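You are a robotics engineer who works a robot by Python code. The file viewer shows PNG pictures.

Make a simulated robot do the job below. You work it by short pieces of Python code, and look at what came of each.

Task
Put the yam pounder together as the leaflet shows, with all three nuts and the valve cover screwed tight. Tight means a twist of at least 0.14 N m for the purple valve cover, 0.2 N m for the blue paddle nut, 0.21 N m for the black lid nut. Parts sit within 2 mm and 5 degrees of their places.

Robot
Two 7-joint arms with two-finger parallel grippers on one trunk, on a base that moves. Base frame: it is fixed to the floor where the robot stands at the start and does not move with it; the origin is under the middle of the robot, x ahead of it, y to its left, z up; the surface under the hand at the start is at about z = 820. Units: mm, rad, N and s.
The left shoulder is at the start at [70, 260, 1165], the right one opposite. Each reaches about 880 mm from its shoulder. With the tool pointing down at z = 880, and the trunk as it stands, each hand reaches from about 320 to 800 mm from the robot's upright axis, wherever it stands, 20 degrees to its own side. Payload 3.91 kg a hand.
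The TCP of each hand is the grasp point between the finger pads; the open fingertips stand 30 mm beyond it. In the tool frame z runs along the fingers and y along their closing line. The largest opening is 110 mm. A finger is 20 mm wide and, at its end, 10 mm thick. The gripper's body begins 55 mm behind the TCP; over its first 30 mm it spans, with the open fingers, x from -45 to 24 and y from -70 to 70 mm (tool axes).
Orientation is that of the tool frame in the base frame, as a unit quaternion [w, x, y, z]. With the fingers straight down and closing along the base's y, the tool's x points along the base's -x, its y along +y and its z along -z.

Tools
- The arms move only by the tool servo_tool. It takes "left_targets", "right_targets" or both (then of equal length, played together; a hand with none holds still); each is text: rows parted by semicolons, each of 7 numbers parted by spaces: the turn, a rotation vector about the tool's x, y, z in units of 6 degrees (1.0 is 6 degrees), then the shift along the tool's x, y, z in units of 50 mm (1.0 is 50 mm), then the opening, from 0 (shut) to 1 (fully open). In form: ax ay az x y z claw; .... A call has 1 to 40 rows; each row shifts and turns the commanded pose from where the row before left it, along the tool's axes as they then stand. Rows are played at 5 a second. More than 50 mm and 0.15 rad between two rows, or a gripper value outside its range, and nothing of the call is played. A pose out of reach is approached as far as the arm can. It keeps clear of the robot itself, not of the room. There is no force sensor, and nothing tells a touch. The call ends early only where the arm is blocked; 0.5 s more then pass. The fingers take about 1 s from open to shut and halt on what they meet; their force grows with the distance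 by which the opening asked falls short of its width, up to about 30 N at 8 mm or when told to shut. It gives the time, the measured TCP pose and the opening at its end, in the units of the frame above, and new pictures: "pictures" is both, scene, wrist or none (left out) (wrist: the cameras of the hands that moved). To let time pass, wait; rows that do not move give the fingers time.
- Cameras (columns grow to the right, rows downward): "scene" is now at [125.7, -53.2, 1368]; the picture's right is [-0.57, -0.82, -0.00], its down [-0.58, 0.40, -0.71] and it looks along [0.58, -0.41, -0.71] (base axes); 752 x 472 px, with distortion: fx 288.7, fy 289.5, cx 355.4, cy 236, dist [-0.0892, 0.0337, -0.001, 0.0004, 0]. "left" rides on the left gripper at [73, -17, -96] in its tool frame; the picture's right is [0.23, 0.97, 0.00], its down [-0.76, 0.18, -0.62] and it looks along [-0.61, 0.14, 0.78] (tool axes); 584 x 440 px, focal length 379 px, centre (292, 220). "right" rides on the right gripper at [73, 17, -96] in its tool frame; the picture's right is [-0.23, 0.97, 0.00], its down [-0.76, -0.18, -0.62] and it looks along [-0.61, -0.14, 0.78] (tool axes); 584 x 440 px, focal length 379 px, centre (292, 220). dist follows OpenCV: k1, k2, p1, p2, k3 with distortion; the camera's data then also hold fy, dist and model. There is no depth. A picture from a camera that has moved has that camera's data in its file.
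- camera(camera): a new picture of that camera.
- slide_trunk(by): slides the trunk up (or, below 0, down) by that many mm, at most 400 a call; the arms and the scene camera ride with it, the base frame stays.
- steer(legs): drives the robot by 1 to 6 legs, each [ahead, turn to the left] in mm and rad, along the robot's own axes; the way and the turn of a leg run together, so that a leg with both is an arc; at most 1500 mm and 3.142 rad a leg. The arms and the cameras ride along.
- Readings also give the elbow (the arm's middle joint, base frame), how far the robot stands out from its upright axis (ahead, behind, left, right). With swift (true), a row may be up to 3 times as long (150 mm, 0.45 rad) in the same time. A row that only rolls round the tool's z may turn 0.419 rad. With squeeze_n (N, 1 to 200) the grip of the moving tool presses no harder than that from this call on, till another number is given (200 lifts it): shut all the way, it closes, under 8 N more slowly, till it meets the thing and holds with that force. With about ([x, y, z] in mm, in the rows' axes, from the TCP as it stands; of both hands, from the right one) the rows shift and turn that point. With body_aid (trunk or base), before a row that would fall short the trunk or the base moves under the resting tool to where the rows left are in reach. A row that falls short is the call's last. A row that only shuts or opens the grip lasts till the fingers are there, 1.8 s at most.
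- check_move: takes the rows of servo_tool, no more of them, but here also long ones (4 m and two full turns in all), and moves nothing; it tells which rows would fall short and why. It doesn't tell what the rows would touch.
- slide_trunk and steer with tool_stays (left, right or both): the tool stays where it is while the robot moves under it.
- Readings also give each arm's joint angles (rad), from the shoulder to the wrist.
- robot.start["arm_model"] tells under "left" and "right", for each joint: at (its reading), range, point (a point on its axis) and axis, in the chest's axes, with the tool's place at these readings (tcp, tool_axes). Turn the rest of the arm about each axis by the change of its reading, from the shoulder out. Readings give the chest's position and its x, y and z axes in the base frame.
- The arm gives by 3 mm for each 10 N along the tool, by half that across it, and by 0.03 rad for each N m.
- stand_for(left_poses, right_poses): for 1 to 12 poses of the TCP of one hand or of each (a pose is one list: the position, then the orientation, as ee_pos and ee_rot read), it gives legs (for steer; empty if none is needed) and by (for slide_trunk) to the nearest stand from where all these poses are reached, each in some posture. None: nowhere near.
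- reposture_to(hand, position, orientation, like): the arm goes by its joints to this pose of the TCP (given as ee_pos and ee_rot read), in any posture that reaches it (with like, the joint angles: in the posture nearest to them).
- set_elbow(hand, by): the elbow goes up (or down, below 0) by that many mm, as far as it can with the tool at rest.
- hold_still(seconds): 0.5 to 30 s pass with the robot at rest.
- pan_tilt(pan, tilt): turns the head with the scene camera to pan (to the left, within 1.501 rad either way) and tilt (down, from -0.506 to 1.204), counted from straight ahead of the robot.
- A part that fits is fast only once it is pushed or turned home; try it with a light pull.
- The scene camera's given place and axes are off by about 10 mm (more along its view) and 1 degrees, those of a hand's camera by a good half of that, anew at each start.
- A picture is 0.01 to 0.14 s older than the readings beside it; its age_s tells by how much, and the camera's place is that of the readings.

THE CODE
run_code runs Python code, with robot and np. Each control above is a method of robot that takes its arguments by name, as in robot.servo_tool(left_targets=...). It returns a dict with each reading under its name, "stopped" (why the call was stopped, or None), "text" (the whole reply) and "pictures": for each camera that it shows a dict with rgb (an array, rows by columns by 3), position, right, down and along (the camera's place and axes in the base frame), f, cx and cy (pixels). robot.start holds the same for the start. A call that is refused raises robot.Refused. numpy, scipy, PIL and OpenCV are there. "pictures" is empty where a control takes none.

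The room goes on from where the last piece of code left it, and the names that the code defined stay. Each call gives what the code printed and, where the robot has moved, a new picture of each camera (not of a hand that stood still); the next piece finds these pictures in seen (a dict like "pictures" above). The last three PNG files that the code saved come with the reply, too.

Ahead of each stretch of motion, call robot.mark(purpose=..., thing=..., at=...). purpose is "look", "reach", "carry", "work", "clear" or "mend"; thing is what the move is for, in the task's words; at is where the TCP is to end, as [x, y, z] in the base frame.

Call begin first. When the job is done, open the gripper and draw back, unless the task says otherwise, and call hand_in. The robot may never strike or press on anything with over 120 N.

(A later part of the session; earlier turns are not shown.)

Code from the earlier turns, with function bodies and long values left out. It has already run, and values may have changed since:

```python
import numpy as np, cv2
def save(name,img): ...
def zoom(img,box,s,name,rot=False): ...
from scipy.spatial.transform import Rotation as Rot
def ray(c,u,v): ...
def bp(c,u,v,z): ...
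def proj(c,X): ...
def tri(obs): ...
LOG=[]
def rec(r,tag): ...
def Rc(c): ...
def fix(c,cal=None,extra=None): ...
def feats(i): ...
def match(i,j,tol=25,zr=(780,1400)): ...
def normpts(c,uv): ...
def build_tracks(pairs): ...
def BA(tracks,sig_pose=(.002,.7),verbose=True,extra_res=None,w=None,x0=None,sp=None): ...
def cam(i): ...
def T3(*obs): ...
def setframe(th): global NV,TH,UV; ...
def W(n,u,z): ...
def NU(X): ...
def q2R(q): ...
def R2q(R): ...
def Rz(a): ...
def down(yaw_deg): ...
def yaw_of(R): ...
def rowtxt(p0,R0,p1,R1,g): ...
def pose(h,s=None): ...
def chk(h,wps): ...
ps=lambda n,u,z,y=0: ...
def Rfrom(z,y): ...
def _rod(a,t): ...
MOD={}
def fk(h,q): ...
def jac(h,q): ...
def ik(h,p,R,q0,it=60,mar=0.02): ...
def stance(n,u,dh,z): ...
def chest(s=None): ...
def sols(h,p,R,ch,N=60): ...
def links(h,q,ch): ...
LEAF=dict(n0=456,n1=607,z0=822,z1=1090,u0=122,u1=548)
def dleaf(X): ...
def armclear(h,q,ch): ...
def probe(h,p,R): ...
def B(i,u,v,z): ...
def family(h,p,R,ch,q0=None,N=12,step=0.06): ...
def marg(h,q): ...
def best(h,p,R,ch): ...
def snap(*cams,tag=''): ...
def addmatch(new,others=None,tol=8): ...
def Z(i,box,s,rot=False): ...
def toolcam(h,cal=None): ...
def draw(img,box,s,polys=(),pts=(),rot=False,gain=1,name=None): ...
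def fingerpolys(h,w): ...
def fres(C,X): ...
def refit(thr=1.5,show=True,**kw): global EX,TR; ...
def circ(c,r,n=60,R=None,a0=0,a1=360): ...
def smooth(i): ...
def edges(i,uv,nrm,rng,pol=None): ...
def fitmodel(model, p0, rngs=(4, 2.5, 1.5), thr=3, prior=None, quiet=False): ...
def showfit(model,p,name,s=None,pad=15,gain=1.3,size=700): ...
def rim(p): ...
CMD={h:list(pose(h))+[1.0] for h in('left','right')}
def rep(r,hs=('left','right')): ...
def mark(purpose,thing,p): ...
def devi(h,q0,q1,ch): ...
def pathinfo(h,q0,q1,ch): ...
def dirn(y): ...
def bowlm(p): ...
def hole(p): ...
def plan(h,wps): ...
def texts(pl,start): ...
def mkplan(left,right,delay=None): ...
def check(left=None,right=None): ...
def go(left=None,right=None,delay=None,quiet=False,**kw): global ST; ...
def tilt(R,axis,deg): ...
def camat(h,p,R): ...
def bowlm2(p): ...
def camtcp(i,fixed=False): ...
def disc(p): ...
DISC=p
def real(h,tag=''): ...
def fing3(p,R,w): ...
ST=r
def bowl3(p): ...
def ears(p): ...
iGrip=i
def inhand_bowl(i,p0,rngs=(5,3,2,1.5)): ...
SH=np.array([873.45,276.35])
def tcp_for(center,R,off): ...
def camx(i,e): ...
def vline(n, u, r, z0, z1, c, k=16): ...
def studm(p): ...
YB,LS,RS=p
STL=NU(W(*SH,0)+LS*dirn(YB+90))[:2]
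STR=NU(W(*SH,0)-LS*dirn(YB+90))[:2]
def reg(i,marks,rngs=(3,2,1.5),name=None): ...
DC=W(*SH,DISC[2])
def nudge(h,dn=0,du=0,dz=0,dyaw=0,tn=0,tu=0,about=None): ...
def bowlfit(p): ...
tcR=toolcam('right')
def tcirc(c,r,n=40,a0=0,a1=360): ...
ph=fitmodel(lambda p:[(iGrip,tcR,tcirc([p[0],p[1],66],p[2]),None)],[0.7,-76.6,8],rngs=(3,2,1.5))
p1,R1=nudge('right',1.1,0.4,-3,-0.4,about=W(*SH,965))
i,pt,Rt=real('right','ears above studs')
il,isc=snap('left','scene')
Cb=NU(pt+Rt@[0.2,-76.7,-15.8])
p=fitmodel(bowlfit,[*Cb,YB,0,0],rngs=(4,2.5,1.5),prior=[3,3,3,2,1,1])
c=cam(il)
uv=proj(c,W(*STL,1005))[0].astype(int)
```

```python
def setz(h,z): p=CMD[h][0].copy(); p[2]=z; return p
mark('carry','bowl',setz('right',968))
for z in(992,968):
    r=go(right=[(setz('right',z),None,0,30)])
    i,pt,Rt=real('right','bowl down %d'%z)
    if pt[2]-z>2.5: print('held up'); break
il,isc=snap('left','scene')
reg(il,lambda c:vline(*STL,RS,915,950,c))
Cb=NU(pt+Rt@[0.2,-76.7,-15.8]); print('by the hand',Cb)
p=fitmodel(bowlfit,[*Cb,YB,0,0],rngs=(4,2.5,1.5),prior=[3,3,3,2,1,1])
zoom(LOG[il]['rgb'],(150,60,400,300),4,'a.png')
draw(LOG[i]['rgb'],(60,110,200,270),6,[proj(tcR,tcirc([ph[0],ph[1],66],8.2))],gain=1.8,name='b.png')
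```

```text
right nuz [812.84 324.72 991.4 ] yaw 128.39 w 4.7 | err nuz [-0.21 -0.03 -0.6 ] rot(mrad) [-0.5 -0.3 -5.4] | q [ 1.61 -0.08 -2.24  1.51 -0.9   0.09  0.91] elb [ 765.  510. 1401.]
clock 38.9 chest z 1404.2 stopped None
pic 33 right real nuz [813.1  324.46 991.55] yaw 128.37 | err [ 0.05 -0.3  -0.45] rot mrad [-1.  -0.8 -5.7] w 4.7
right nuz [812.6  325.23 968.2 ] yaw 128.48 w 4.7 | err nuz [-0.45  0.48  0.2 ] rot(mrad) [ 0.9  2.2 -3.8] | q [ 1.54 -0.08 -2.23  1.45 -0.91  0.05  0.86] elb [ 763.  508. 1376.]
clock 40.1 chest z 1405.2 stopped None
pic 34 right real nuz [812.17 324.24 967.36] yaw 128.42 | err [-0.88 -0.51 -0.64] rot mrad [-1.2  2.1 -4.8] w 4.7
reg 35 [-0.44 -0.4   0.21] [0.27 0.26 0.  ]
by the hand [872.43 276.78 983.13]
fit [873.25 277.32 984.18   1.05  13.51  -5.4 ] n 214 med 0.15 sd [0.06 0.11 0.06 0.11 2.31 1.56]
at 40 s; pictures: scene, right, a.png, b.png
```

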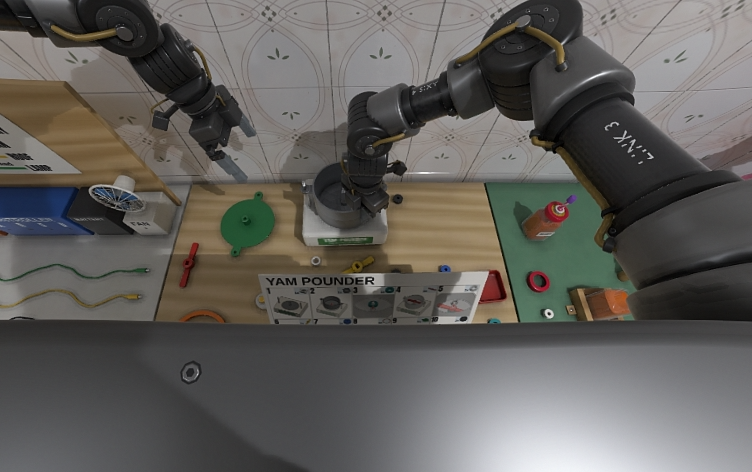

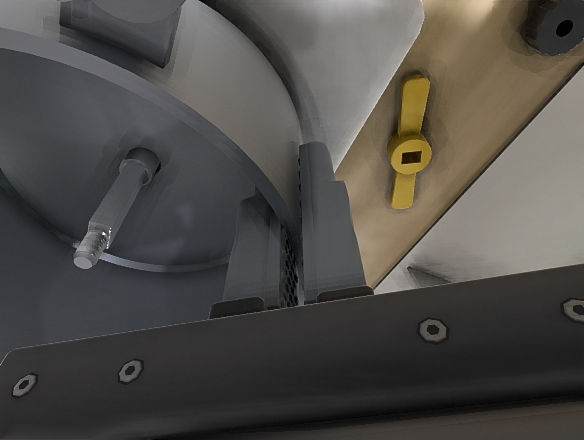

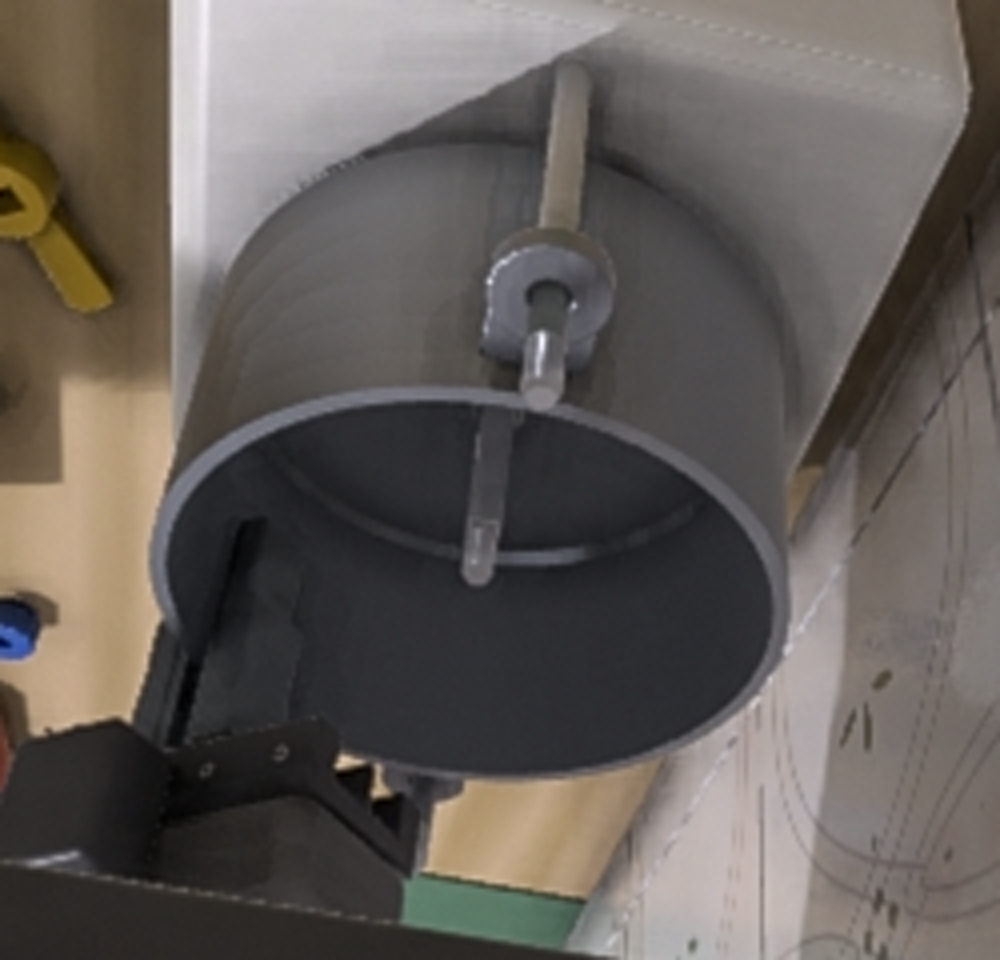

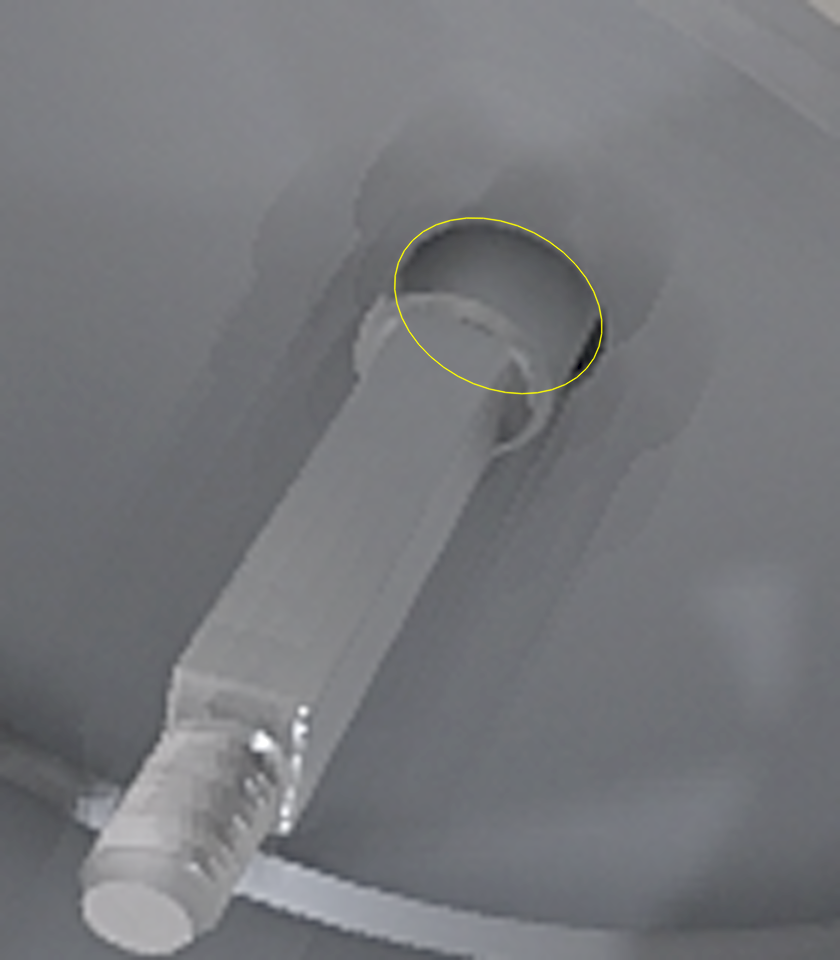

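```python
i34=i
mark('work','bowl',setz('right',964.5))
r=go(right=[(setz('right',964.5),None,0,15)])
i,pt,Rt=real('right','bowl pressed')
z34=Z(i34,(60,110,200,270),6)
def hitaxis(i,u,v,nu):
    o,d=ray(cam(i),u,v); P=W(*nu,0); t=((P-o)[:2]@d[:2])/(d[:2]@d[:2]); X=o+t*d; return NU(X)
print('top',hitaxis(*z34(138,916),SH),'collar top',hitaxis(*z34(455,378),SH))
for z in(955,957,959):
    P_=[B(*z34(*q),z) for q in((176,667),(305,707),(286,832))]
    print(z,P_,np.linalg.norm(P_[1]-P_[0]),np.linalg.norm(P_[2]-P_[1]),(P_[0]+P_[2])/2,np.degrees(np.arctan2(*(P_[1]-P_[0])[[1,0]])),np.degrees(np.arctan2(*(P_[2]-P_[1])[[1,0]])))
zoom(LOG[i34]['rgb'],(370,60,460,220),7,'a.png')
zoom(LOG[1]['rgb'],(0,100,260,240),6,'b.png',rot=True)
zoom(LOG[1]['rgb'],(170,40,440,150),6,'c.png',rot=True)
```

```text
right nuz [812.71 322.32 969.3 ] yaw 128.55 w 4.7 | err nuz [-0.34 -2.43  4.8 ] rot(mrad) [-4.   5.  -2.7] | q [ 1.54 -0.08 -2.23  1.45 -0.92  0.05  0.86] elb [ 763.  506. 1377.]
clock 40.6 chest z 1404.8 stopped None
pic 37 right real nuz [811.58 323.77 968.66] yaw 128.46 | err [-1.47 -0.98  4.16] rot mrad [-5.8  6.4 -4.1] w 4.7
top [872.43 276.13 970.05] collar top [872.31 276.11 911.62]
955 [array([876.76, 281.15, 955.  ]), array([869.1 , 281.16, 955.  ]), array([868.56, 269.56, 955.  ])] 7.65514333934711 11.610664661241355 [872.66 275.35 955.  ] 179.87517081846 -92.67877141987654
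957 [array([876.22, 283.21, 957.  ]), array([868.71, 283.23, 957.  ]), array([868.18, 271.84, 957.  ])] 7.513905080546893 11.39644658751326 [872.2  277.53 957.  ] 179.87517081846036 -92.67877141987644
959 [array([875.69, 285.28, 959.  ]), array([868.32, 285.29, 959.  ]), array([867.79, 274.12, 959.  ])] 7.372666821746561 11.18222851378511 [871.74 279.7  959.  ] 179.87517081845985 -92.67877141987634
at 41 s; pictures: scene, a.png, b.png, c.png
```

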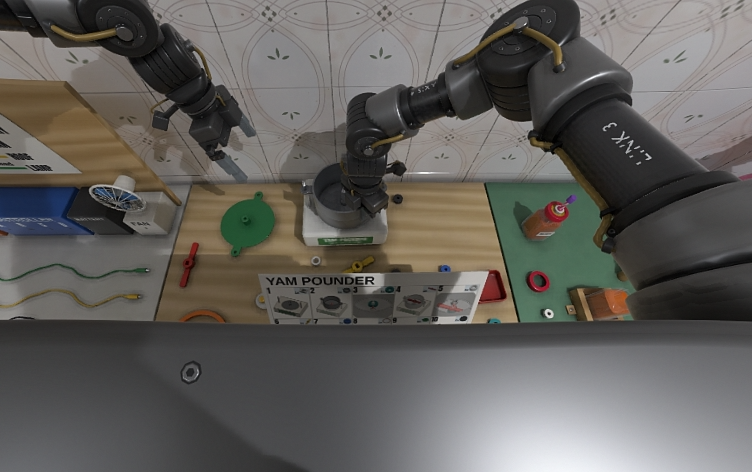

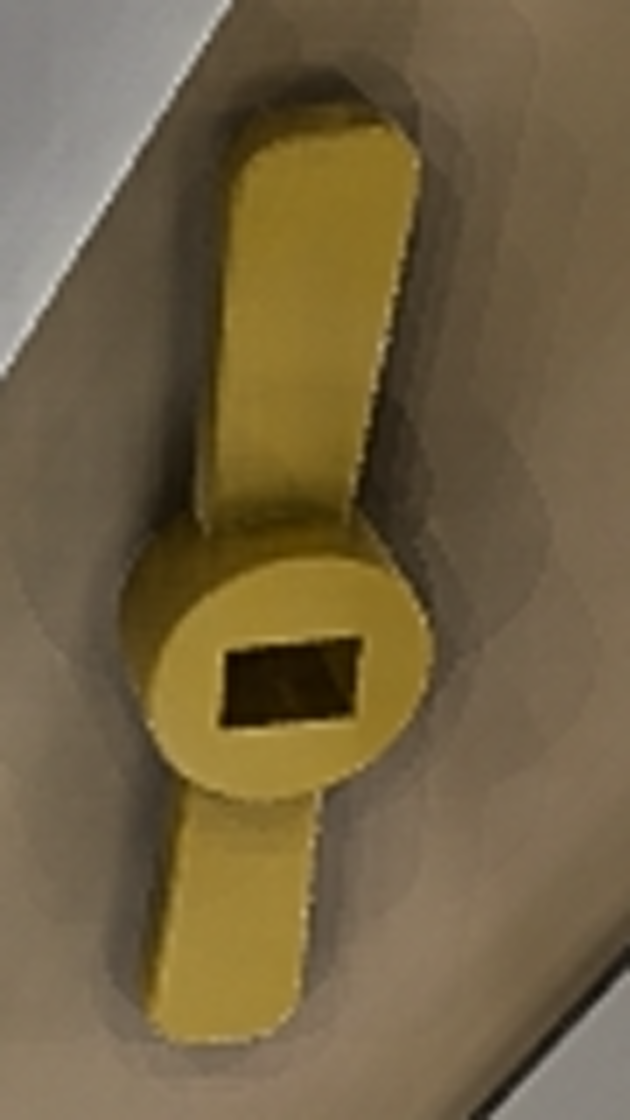

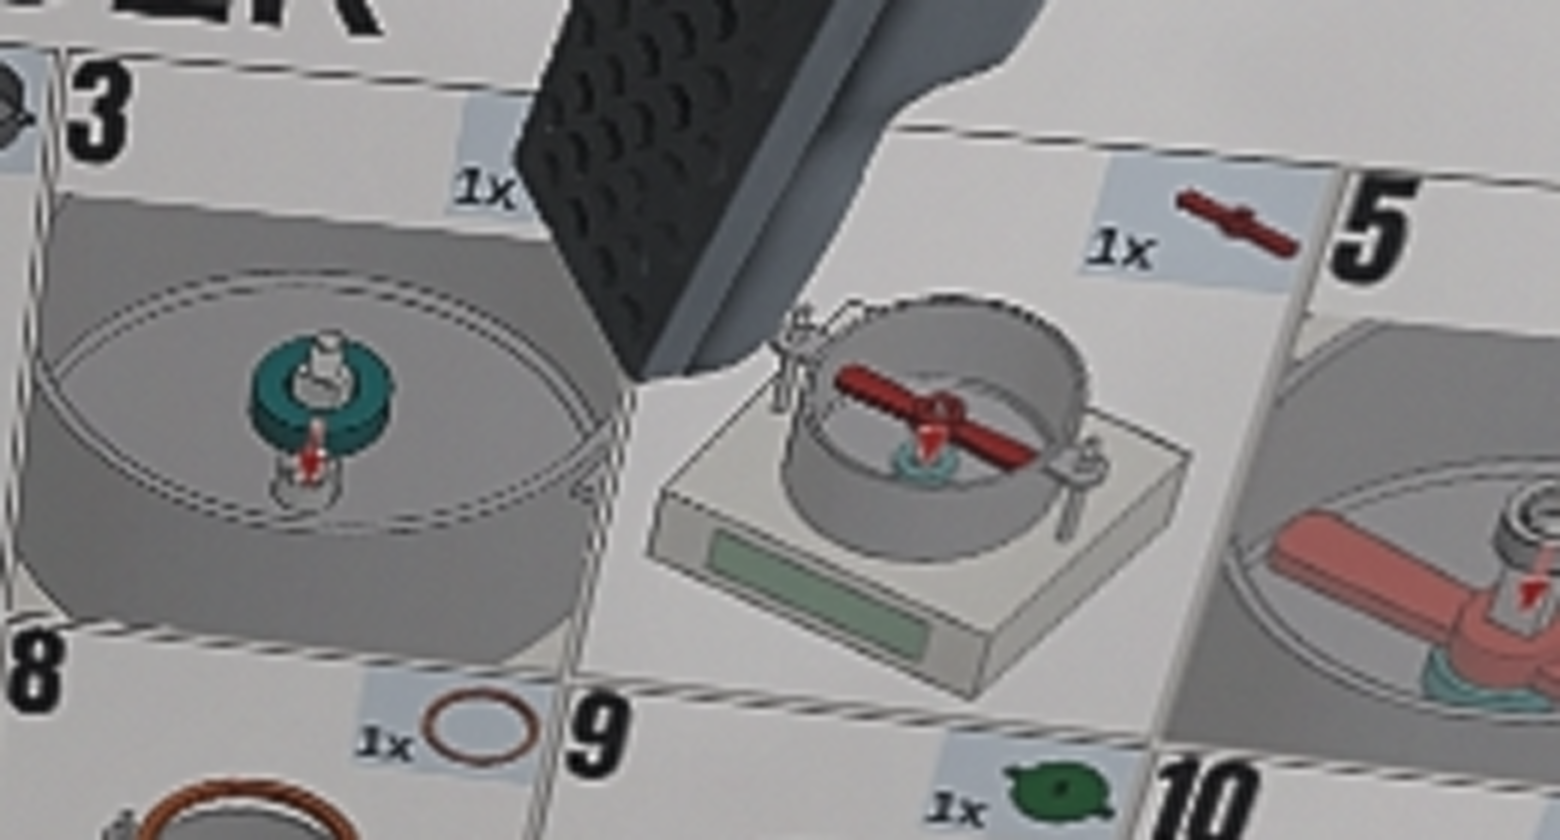

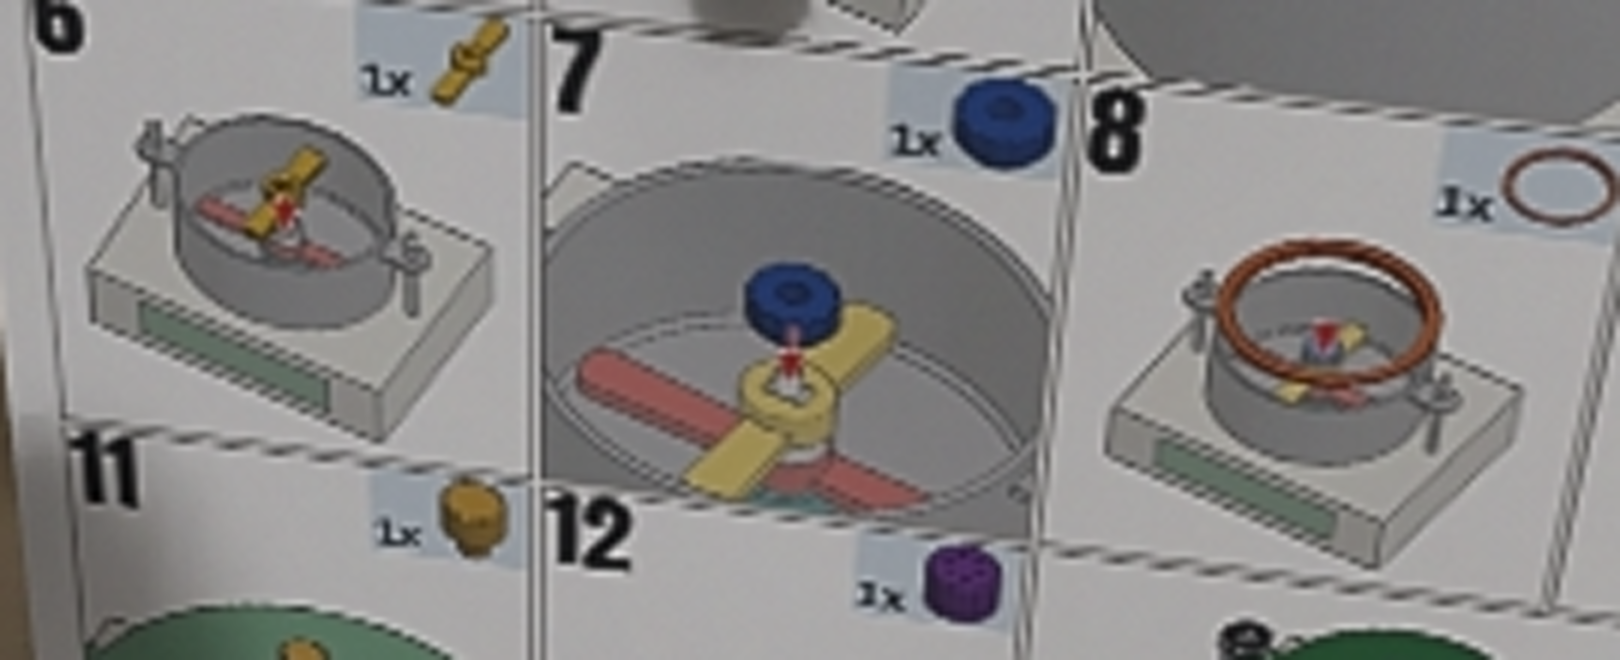

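```python
def boxpts(x,y,z,s=12):
    g=[np.linspace(a,b,max(2,int((b-a)/s)+1)) for a,b in(x,y,z)]; P=np.array(np.meshgrid(*g)).reshape(3,-1).T
    k=(P[:,0]==x[0])|(P[:,0]==x[1])|(P[:,1]==y[0])|(P[:,1]==y[1])|(P[:,2]==z[0])|(P[:,2]==z[1]); return P[k]
def handpts(h,g):
    w=g*55; s=1 if h=='right' else -1
    a=np.radians(np.arange(0,360,20)); cyl=np.array([[46*np.cos(t),46*np.sin(t),z] for t in a for z in np.arange(-235,-110,15)])
    return np.vstack([boxpts((-45,26),(-72,72),(-120,-55)),boxpts((-10,10),(w,w+10),(0,30)),boxpts((-10,10),(-w-10,-w),(0,30)),boxpts((-12,12),(w,w+18),(-55,8)),boxpts((-12,12),(-w-18,-w),(-55,8)),boxpts((55,112),(s*20-28,s*20+28),(-140,-82)),cyl])
LEAF.update(n0=456,n1=607,z0=822,z1=1089,u0=124,u1=547)
def dstuds(X):
    a=np.c_[X@NV,X@UV,X[:,2]]
    return min(np.hypot(np.maximum(np.hypot(a[:,0]-s[0],a[:,1]-s[1])-4,0),np.maximum(a[:,2]-1003,0)).min() for s in(STL,STR))
def dbase(X):
    a=np.c_[X@NV,X@UV,X[:,2]]; d=np.maximum(np.maximum(np.array([783,161,820])-a,a-[964,392,900]),0); return np.linalg.norm(d,axis=1).min()
def dbowl(X):
    a=np.c_[X@NV,X@UV,X[:,2]]; r=np.hypot(a[:,0]-SH[0],a[:,1]-SH[1]); return np.hypot(np.maximum(np.abs(r-76.7)-2,0),np.maximum(np.maximum(a[:,2]-984.5,900-a[:,2]),0)).min()
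def clearance(h,wps,show=True):
    seq=plan(h,wps); c,Rch=chest(); q=np.array(ST[h+'_joint angles']); lo,hi=MOD[h]['rng'].T; out=[]
    prev=tuple(CMD[h])
    for p,R,g in seq:
        for t in(.5,1):
            pp=prev[0]+(p-prev[0])*t; RR=prev[1]@Rot.from_rotvec(t*Rot.from_matrix(prev[1].T@R).as_rotvec()).as_matrix()
            H=pp+handpts(h,g)@RR.T; q,ok=ik(h,Rch.T@(pp-c),Rch.T@RR,q)
            out.append([dleaf(H).min(),armclear(h,q,(c,Rch))-48,1011-(H@NV).max(),dstuds(H),dbase(H),dbowl(H),H[:,2].min()-819,marg(h,q),3-abs(q[6]),ok])
        prev=(p,R,g)
    o=np.array(out,float); m=o.min(0)
    print(h,len(seq),'rows; clear: leaflet %.0f arm %.0f wall %.0f studs %.0f base %.0f bowl %.0f table %.0f | joints %.2f j7 %.2f ok %d'%tuple(m),'end q',q)
    return o
X,e=T3((0,541,223.5),(3,508.5,275.5),(6,645.5,300.5)); print(NU(X),e,B(0,541,223.5,829),B(6,645.5,300.5,829),B(3,508.5,275.5,829))
TE=np.array([551,660.])
p0=CMD['right'][0]; Ry=down(128)
wps=[(setz('right',969),None,0.3),(setz('right',1052),None,0.3,150),(W(790,620,1052),Ry,0.45,240),(W(640,690,1010),Ry,0.55,240),(W(*TE,930),Ry,0.55,200)]
clearance('right',wps); print(check(right=wps))
```

```text
[547.69 658.95 830.43] [0.7, 0.7, 0.3] [549.46 660.48 829.  ] [548.27 659.91 829.  ] [548.06 660.81 829.  ]
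right 19 rows; clear: leaflet 33 arm 71 wall 121 studs 40 base 37 bowl 13 table 81 | joints 0.02 j7 2.07 ok 1 end q [ 1.39  0.96 -2.54  2.29 -0.62 -0.73  0.31]
every row is in reach
at 41 s; pictures: scene
```

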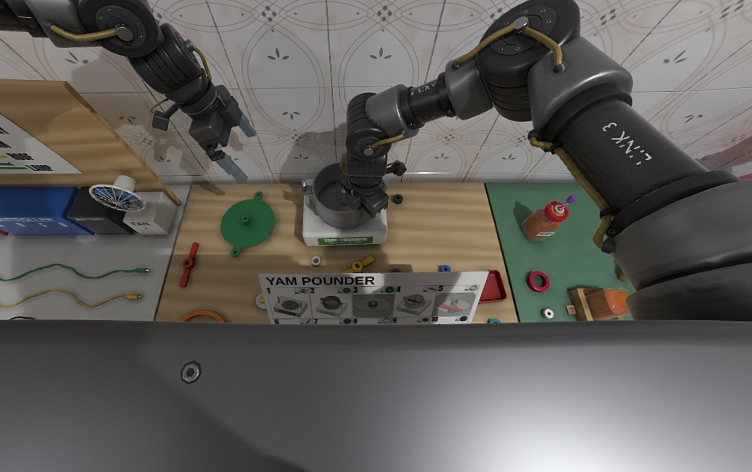

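```python
mark('clear','bowl',setz('right',1052))
r=go(right=[(setz('right',968.5),None,0),(None,None,0.28),(setz('right',1052),None,0.28,160)],quiet=True)
TE=np.array([548.5,660.])
wps=[(W(790,625,1052),Ry,0.45,240),(W(645,695,1010),Ry,0.55,240),(W(*TE,925),Ry,0.55,200)]
mark('reach','teal ring',wps[-1][0])
r=go(right=wps)
i,pt,Rt=real('right','over teal'); il,isc=snap('left','scene')
zoom(LOG[isc]['rgb'],(280,150,420,260),8,'a.png')
```

```text
right nuz [546.8  660.43 924.3 ] yaw 127.82 w 60.7 | err nuz [-1.7   0.43 -0.7 ] rot(mrad) [-1.9 -0.6 -3.2] | q [ 1.14  1.08 -2.16  2.29 -0.86 -0.75  0.3 ] elb [ 554.  880. 1303.]
clock 46.1 chest z 1403.4 stopped None
pic 38 right real nuz [546.76 659.22 924.74] yaw 127.90 | err [-1.74 -0.78 -0.26] rot mrad [-0.4  1.  -1.8] w 60.7
at 46 s; pictures: scene, right, a.png
```

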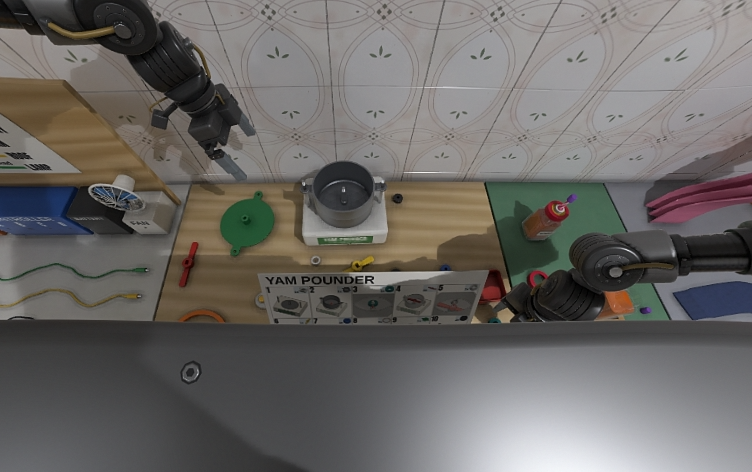

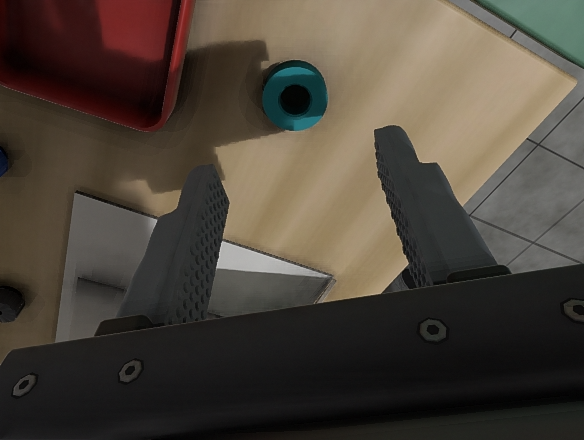

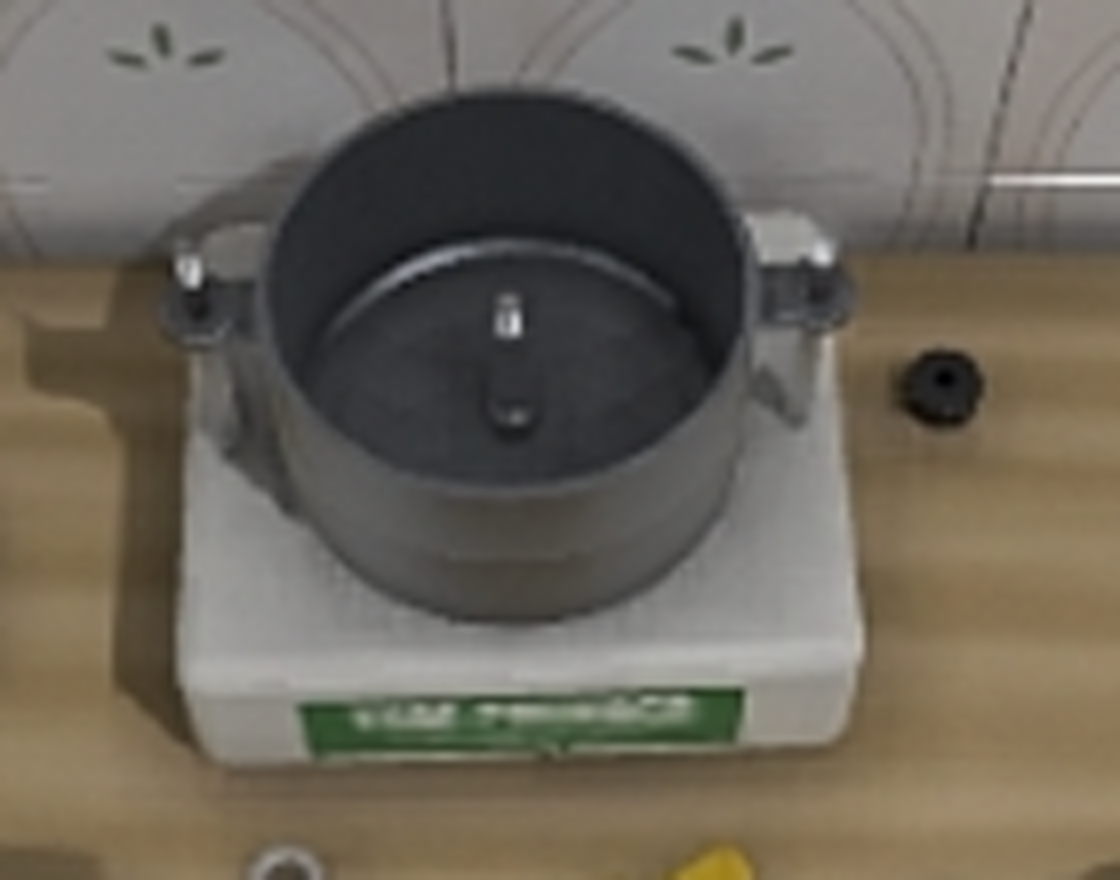

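```python
ZT=819.0
def azim(c,X): d=NU(np.array(c['position'])-X); return np.degrees(np.arctan2(d[1],d[0]))
def cylm(i,ring=True,z0=None):
    def m(p):
        n,u,z,ro,ri=p; c=cam(i); a=azim(c,W(n,u,z))
        out=[(i,c,circ(W(n,u,z),ro,60),None)]
        if ring: out.append((i,c,circ(W(n,u,z),ri,40),None))
        out.append((i,c,circ(W(n,u,ZT if z0 is None else z0),ro,24,a0=a-65,a1=a+65),None))
        return out
    return m
e=B(i,295,99,829); print(e)
m=cylm(i); p=fitmodel(m,[e[0],e[1],829,16.5,8],rngs=(4,2.5,1.5)); showfit(m,p,'a.png',gain=1.6); TEAL=p
print('in tool',Rt.T@(W(*p[:3])-pt))
```

```text
[547.7  660.83 829.  ]
fit [547.81 660.59 829.9   16.95   7.9 ] n 119 med 0.14 sd [0.04 0.06 0.21 0.04 0.04]
in tool [ 1.64  0.06 94.85]
at 46 s; pictures: a.png
```

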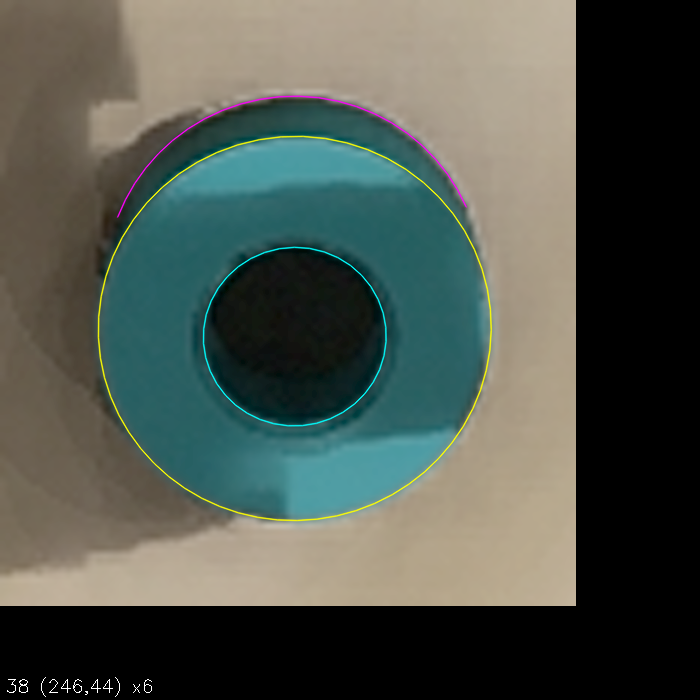

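```python
pg=W(TEAL[0]+0.8,TEAL[1]+0.3,852)
mark('reach','teal ring',pg)
r=go(right=[(pg+[0,0,15],None,0.45,150),(pg,None,0.42,50),(None,None,0)])
i,pt,Rt=real('right','teal gripped')
def heldm(i,h,ro,ri,ht,arcs=((-50,50),(130,230))):
    c=toolcam(h)
    def m(p):
        x,y,z=p
        out=[(i,c,tcirc([x,y,z],ro,24,a,b),None) for a,b in arcs]
        if ri: out.append((i,c,tcirc([x,y,z],ri,40),None))
        if ht: out.append((i,c,tcirc([x,y,z+ht],ro,24,-45,45),None))
        return out
    return m
m=heldm(i,'right',16.95,7.9,10.9); p=fitmodel(m,[0,0,pt[2]-829.9],rngs=(8,5,2.5,1.5)); showfit(m,p,'a.png',gain=1.6); HELD=p
```

```text
right nuz [547.74 660.09 851.2 ] yaw 128.07 w 33.0 | err nuz [-0.87 -0.8  -0.8 ] rot(mrad) [-0.8 -4.4  1.2] | q [ 0.95  1.02 -2.13  2.06 -0.63 -0.73  0.08] elb [ 554.  864. 1263.]
clock 48.2 chest z 1403.4 stopped None
pic 41 right real nuz [546.97 659.79 850.92] yaw 127.97 | err [-1.64 -1.1  -1.08] rot mrad [-2.4 -4.3 -0.5] w 33.0
fit [ 1.81 -0.03 21.07] n 106 med 0.27 sd [0.08 0.03 0.15]
at 48 s; pictures: scene, right, a.png
```

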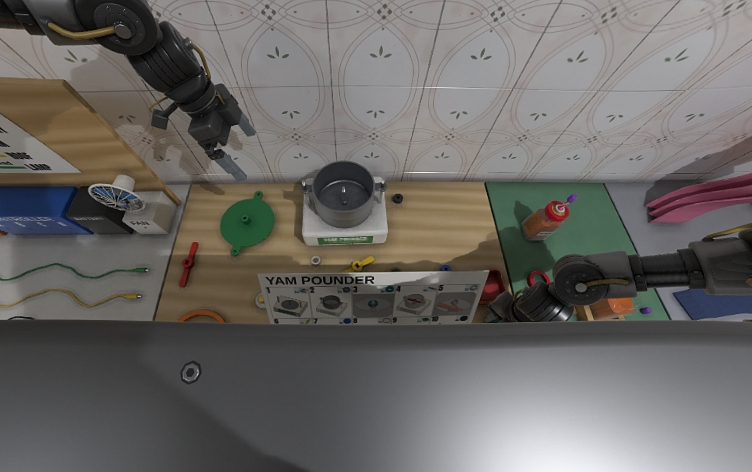

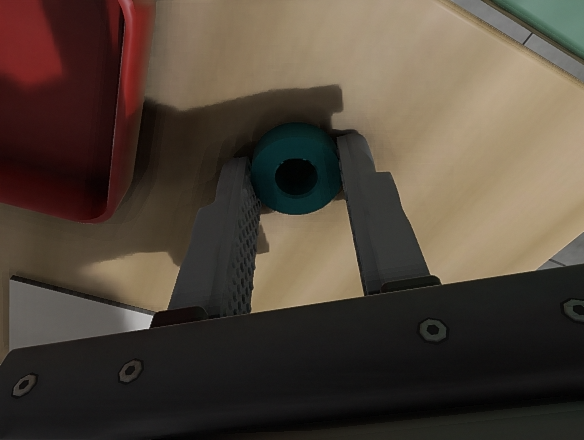

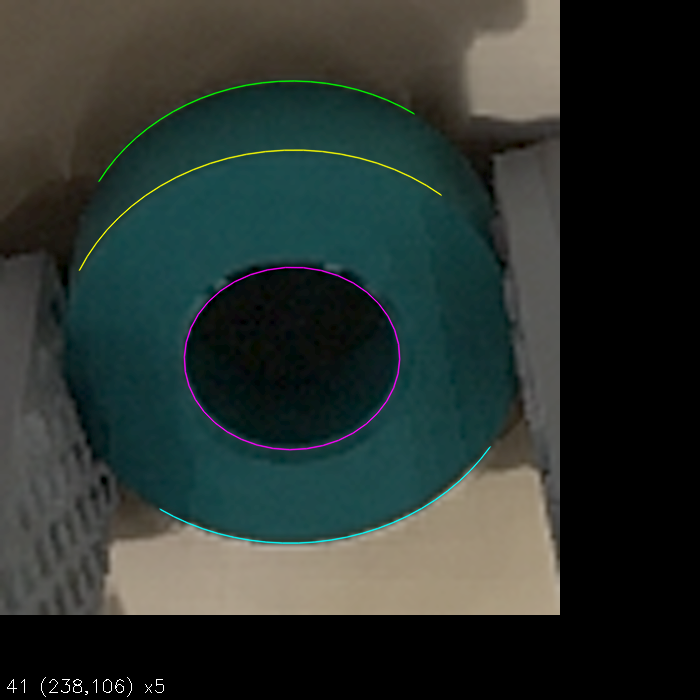

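```python
offT=np.array([HELD[0],HELD[1],0]); pT=tcp_for(W(*SH,0),Ry,offT)
wps=[(setz('right',900),None,0,120),(W(645,695,1010),Ry,0,240),(W(790,625,1055),Ry,0,240),(np.r_[pT[:2],1055],Ry,0,220),(np.r_[pT[:2],1046],Ry,0,45)]
clearance('right',wps)
mark('carry','teal ring',wps[-1][0])
r=go(right=wps)
i,pt,Rt=real('right','teal above shaft'); il=snap('left')[0]
m=heldm(i,'right',16.95,7.9,10.9); HELD=fitmodel(m,HELD,rngs=(4,2.5,1.5))
def shaftpolys(c):
    a,b=dirn(YB),dirn(YB-90); rect=lambda z:np.array([W(*SH,z)+4*s*a+6*t*b for s,t in((1,1),(1,-1),(-1,-1),(-1,1),(1,1))])
    return [proj(c,P) for P in(circ(W(*SH,971),3),rect(956),rect(912),circ(W(*SH,912),7.3),circ(W(*SH,902.5),8.2))]
draw(LOG[i]['rgb'],(230,60,360,230),6,shaftpolys(cam(i)),gain=1.6,name='a.png')
```

```text
right 20 rows; clear: leaflet 35 arm 66 wall 63 studs 23 base 116 bowl 40 table 15 | joints 0.18 j7 2.32 ok 1 end q [ 1.53 -0.16 -1.89  1.08 -1.27  0.11  0.59]
right nuz [ 873.56  277.51 1047.3 ] yaw 127.98 w 33.0 | err nuz [1.24 2.57 1.3 ] rot(mrad) [ 0.6 -1.9 -0.4] | q [ 1.57 -0.17 -1.96  1.11 -1.22  0.17  0.62] elb [ 760.  469. 1388.]
clock 53.3 chest z 1401.5 stopped None
pic 42 right real nuz [ 872.55  276.29 1047.21] yaw 127.93 | err [0.23 1.34 1.21] rot mrad [-0.4 -1.1 -1.1] w 33.0
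fit [ 1.64 -0.06 21.25] n 109 med 0.44 sd [0.09 0.04 0.17]
at 53 s; pictures: scene, right, a.png
```

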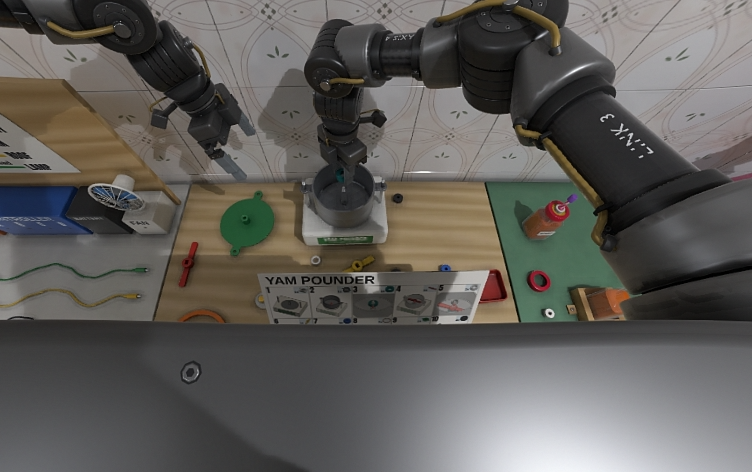

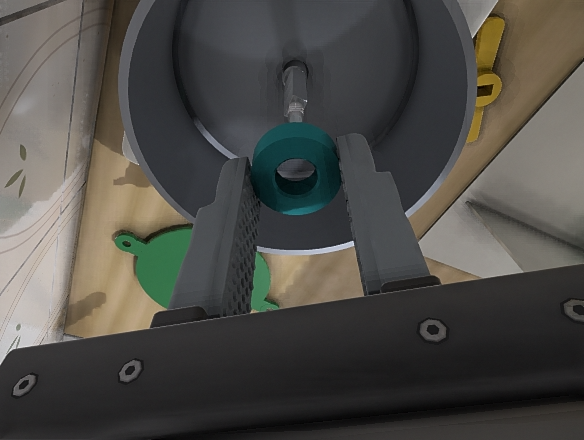

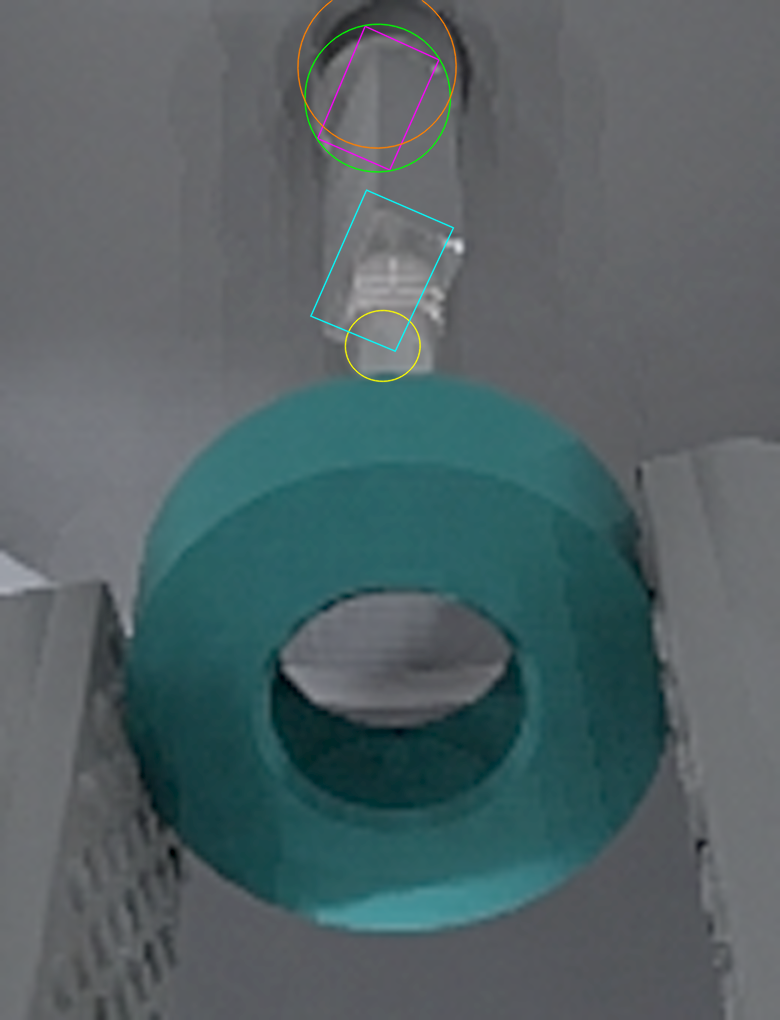

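```python
zz=Z(i,(230,60,360,230),6)
X=bp(cam(i),*zz(394,284)[1:],956); pc,Rcm=camtcp(i); ring=pc+Rcm@HELD
d=NU(X-ring); print('shaft',NU(X),'ring',NU(ring),d)
def rimfit(i,arcs=((0,360),),p0=None):
    m=lambda p:[(i,cam(i),circ(W(*p),74.65,int((b-a)/4),a0=a,a1=b),[1/3]*3) for a,b in arcs]
    return fitmodel(m,p0 if p0 is not None else [*SH,984.5],rngs=(5,3,1.5))
print('rim right',rimfit(i,((-60,30),(100,200),(225,250))))
print('rim left',rimfit(39)); print('rim head',rimfit(40))
p1,R1=nudge('right',d[0],d[1],-30)
mark('carry','teal ring',np.r_[p1[:2],992])
r=go(right=[(p1,R1,0,100),(np.r_[p1[:2],992],None,0,40)])
i,pt,Rt=real('right','teal on tip'); il=snap('left')[0]
draw(LOG[i]['rgb'],(245,115,345,225),9,[proj(tcR,tcirc([HELD[0],HELD[1],pt[2]-971],3)),proj(tcR,tcirc(HELD,8.8))],gain=1.6,name='a.png')
```

```text
shaft [871.97 275.87 956.  ] ring [ 873.33  277.25 1025.94] [ -1.36  -1.39 -69.94]
fit [871.46 276.1  983.75] n 45 med 0.05 sd [0.03 0.04 0.05]
rim right [871.46 276.1  983.75]
fit [873.14 278.46 983.46] n 89 med 0.06 sd [0.05 0.16 0.14]
rim left [873.14 278.46 983.46]
fit [870.25 276.55 989.68] n 90 med 0.09 sd [0.61 0.15 0.83]
rim head [870.25 276.55 989.68]
right nuz [871.6  273.01 992.5 ] yaw 127.97 w 33.0 | err nuz [ 0.65 -0.55  0.5 ] rot(mrad) [-0.8 -4.4 -0.4] | q [ 1.46 -0.21 -2.02  1.   -1.15  0.14  0.57] elb [ 747.  455. 1350.]
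clock 54.6 chest z 1401.3 stopped None
pic 44 right real nuz [871.05 272.03 992.81] yaw 127.97 | err [ 0.09 -1.52  0.81] rot mrad [-0.  -2.8 -0.6] w 33.0
at 55 s; pictures: scene, right, a.png
```

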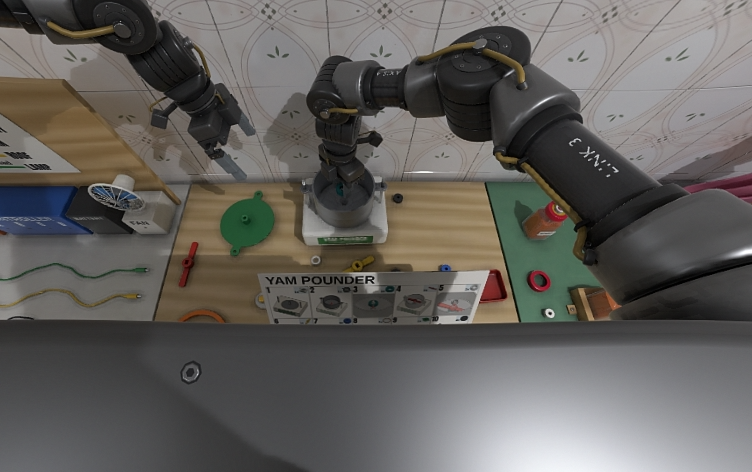

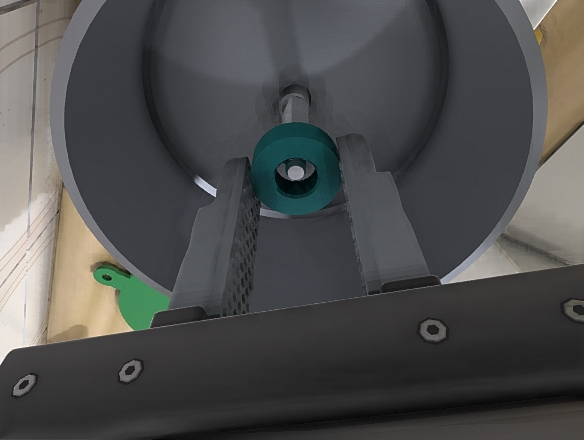

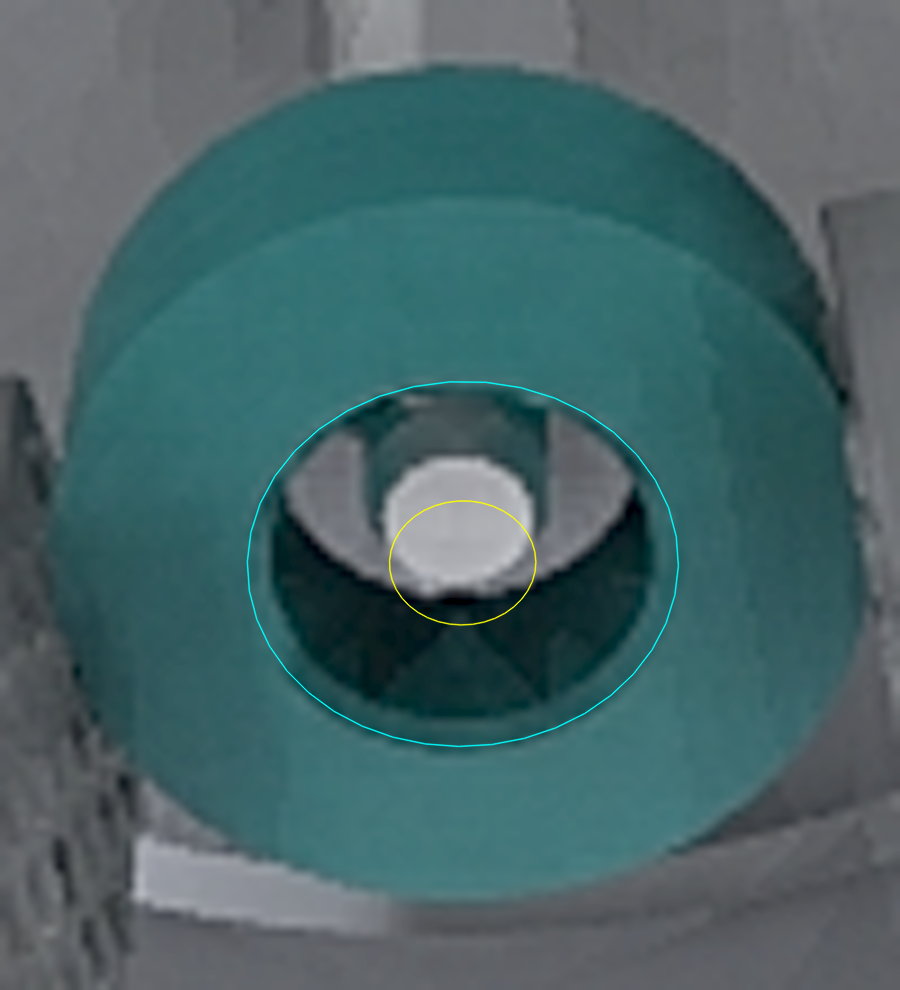

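```python
def offs(i,held,uv=None,arcs=((-50,10),(115,190),(235,255)),zt=971):
    pc,Rcm=camtcp(i); ring=pc+Rcm@np.array(held)
    rf=rimfit(i,arcs); print(' by rim: shaft - part',(rf[:2]+[0.5,-0.2]-NU(ring)[:2]),'z shift',rf[2]-983.75,'part z',ring[2])
    if uv is not None:
        X=bp(cam(i),*uv,zt+rf[2]-983.75); print(' by tip',NU(X-ring))
    return rf[:2]+[0.5,-0.2]-NU(ring)[:2]
d=offs(i,HELD,Z(i,(245,115,345,225),9)(458,518)[1:])
p1,R1=nudge('right',0.6,2.0,-1.5)
r=go(right=[(p1,R1,0,20)])
i,pt,Rt=real('right','teal centred')
d=offs(i,HELD)
draw(LOG[i]['rgb'],(245,115,345,225),9,[proj(tcR,tcirc([HELD[0],HELD[1],pt[2]-971],3)),proj(tcR,tcirc(HELD,8.8))],gain=1.6,name='a.png')
```

```text
fit [872.17 274.9  982.75] n 33 med 0.08 sd [0.03 0.05 0.03]
 by rim: shaft - part [0.75 1.66] z shift -0.9996369777447853 part z 971.6355477403042
 by tip [ 0.78  1.29 -1.64]
right nuz [871.47 275.29 989.6 ] yaw 127.98 w 33.0 | err nuz [-0.08 -0.27 -0.9 ] rot(mrad) [ 0.6 -1.9 -0.4] | q [ 1.46 -0.2  -2.02  0.99 -1.15  0.13  0.57] elb [ 750.  457. 1346.]
clock 55.8 chest z 1401.3 stopped None
pic 46 right real nuz [871.76 274.53 990.41] yaw 128.01 | err [ 0.2  -1.03 -0.09] rot mrad [-0.9 -0.5  0.1] w 33.0
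fit [872.46 275.53 983.58] n 32 med 0.04 sd [0.03 0.04 0.03]
 by rim: shaft - part [ 0.08 -0.29] z shift -0.17097666706820291 part z 969.3695349700438
at 56 s; pictures: scene, a.png
```

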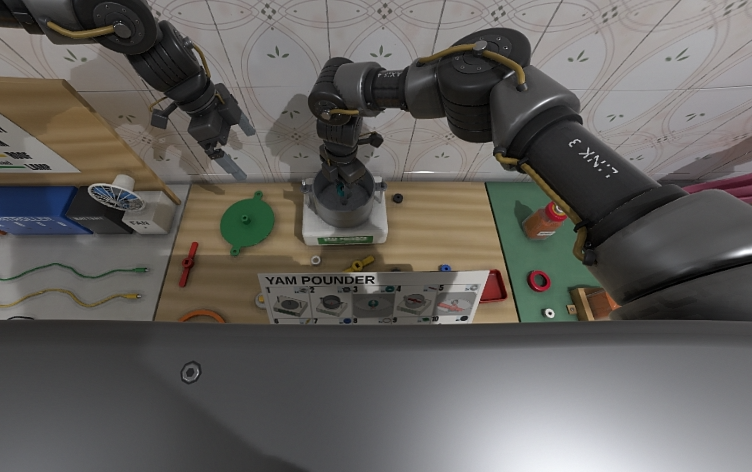

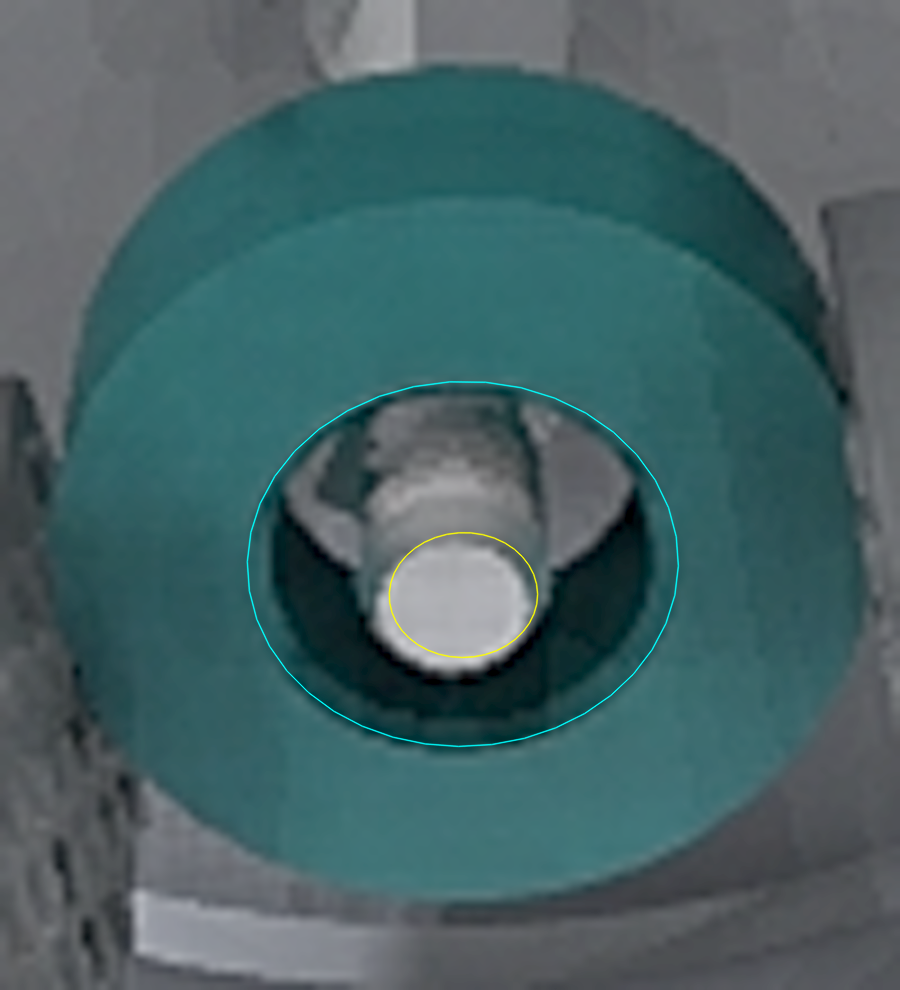

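```python
mark('carry','teal ring',setz('right',933))
p1,R1=nudge('right',0,-0.3,-12)
r=go(right=[(p1,R1,0,30)],quiet=True)
i,pt,Rt=real('right','teal on flats')
if pt[2]-p1[2]<2.5:
    r=go(right=[(setz('right',947),None,0,50)])
    i,pt,Rt=real('right','teal above collar')
il=snap('left')[0]
draw(LOG[i]['rgb'],(0,0,584,440),2,[proj(cam(i),circ(W(872.4,276,983.75),74.65))]+shaftpolys(cam(i)),gain=1.5,name='a.png')
zoom(LOG[il]['rgb'],(150,100,400,300),5,'b.png')
```

```text
pic 47 right real nuz [872.95 273.71 979.69] yaw 128.02 | err [ 1.4  -1.54  1.19] rot mrad [ 0.5 -1.1  0.3] w 33.0
right nuz [872.07 276.35 947.  ] yaw 127.98 w 33.0 | err nuz [0.52 1.09 0.  ] rot(mrad) [-1.4 -2.5 -0.4] | q [ 1.37 -0.24 -2.08  0.87 -1.09  0.13  0.51] elb [ 738.  445. 1316.]
clock 58.0 chest z 1401.4 stopped None
pic 48 right real nuz [871.47 275.12 947.74] yaw 128.08 | err [-0.08 -0.14  0.74] rot mrad [-0.3 -1.1  1.4] w 33.0
at 58 s; pictures: scene, right, a.png, b.png
```

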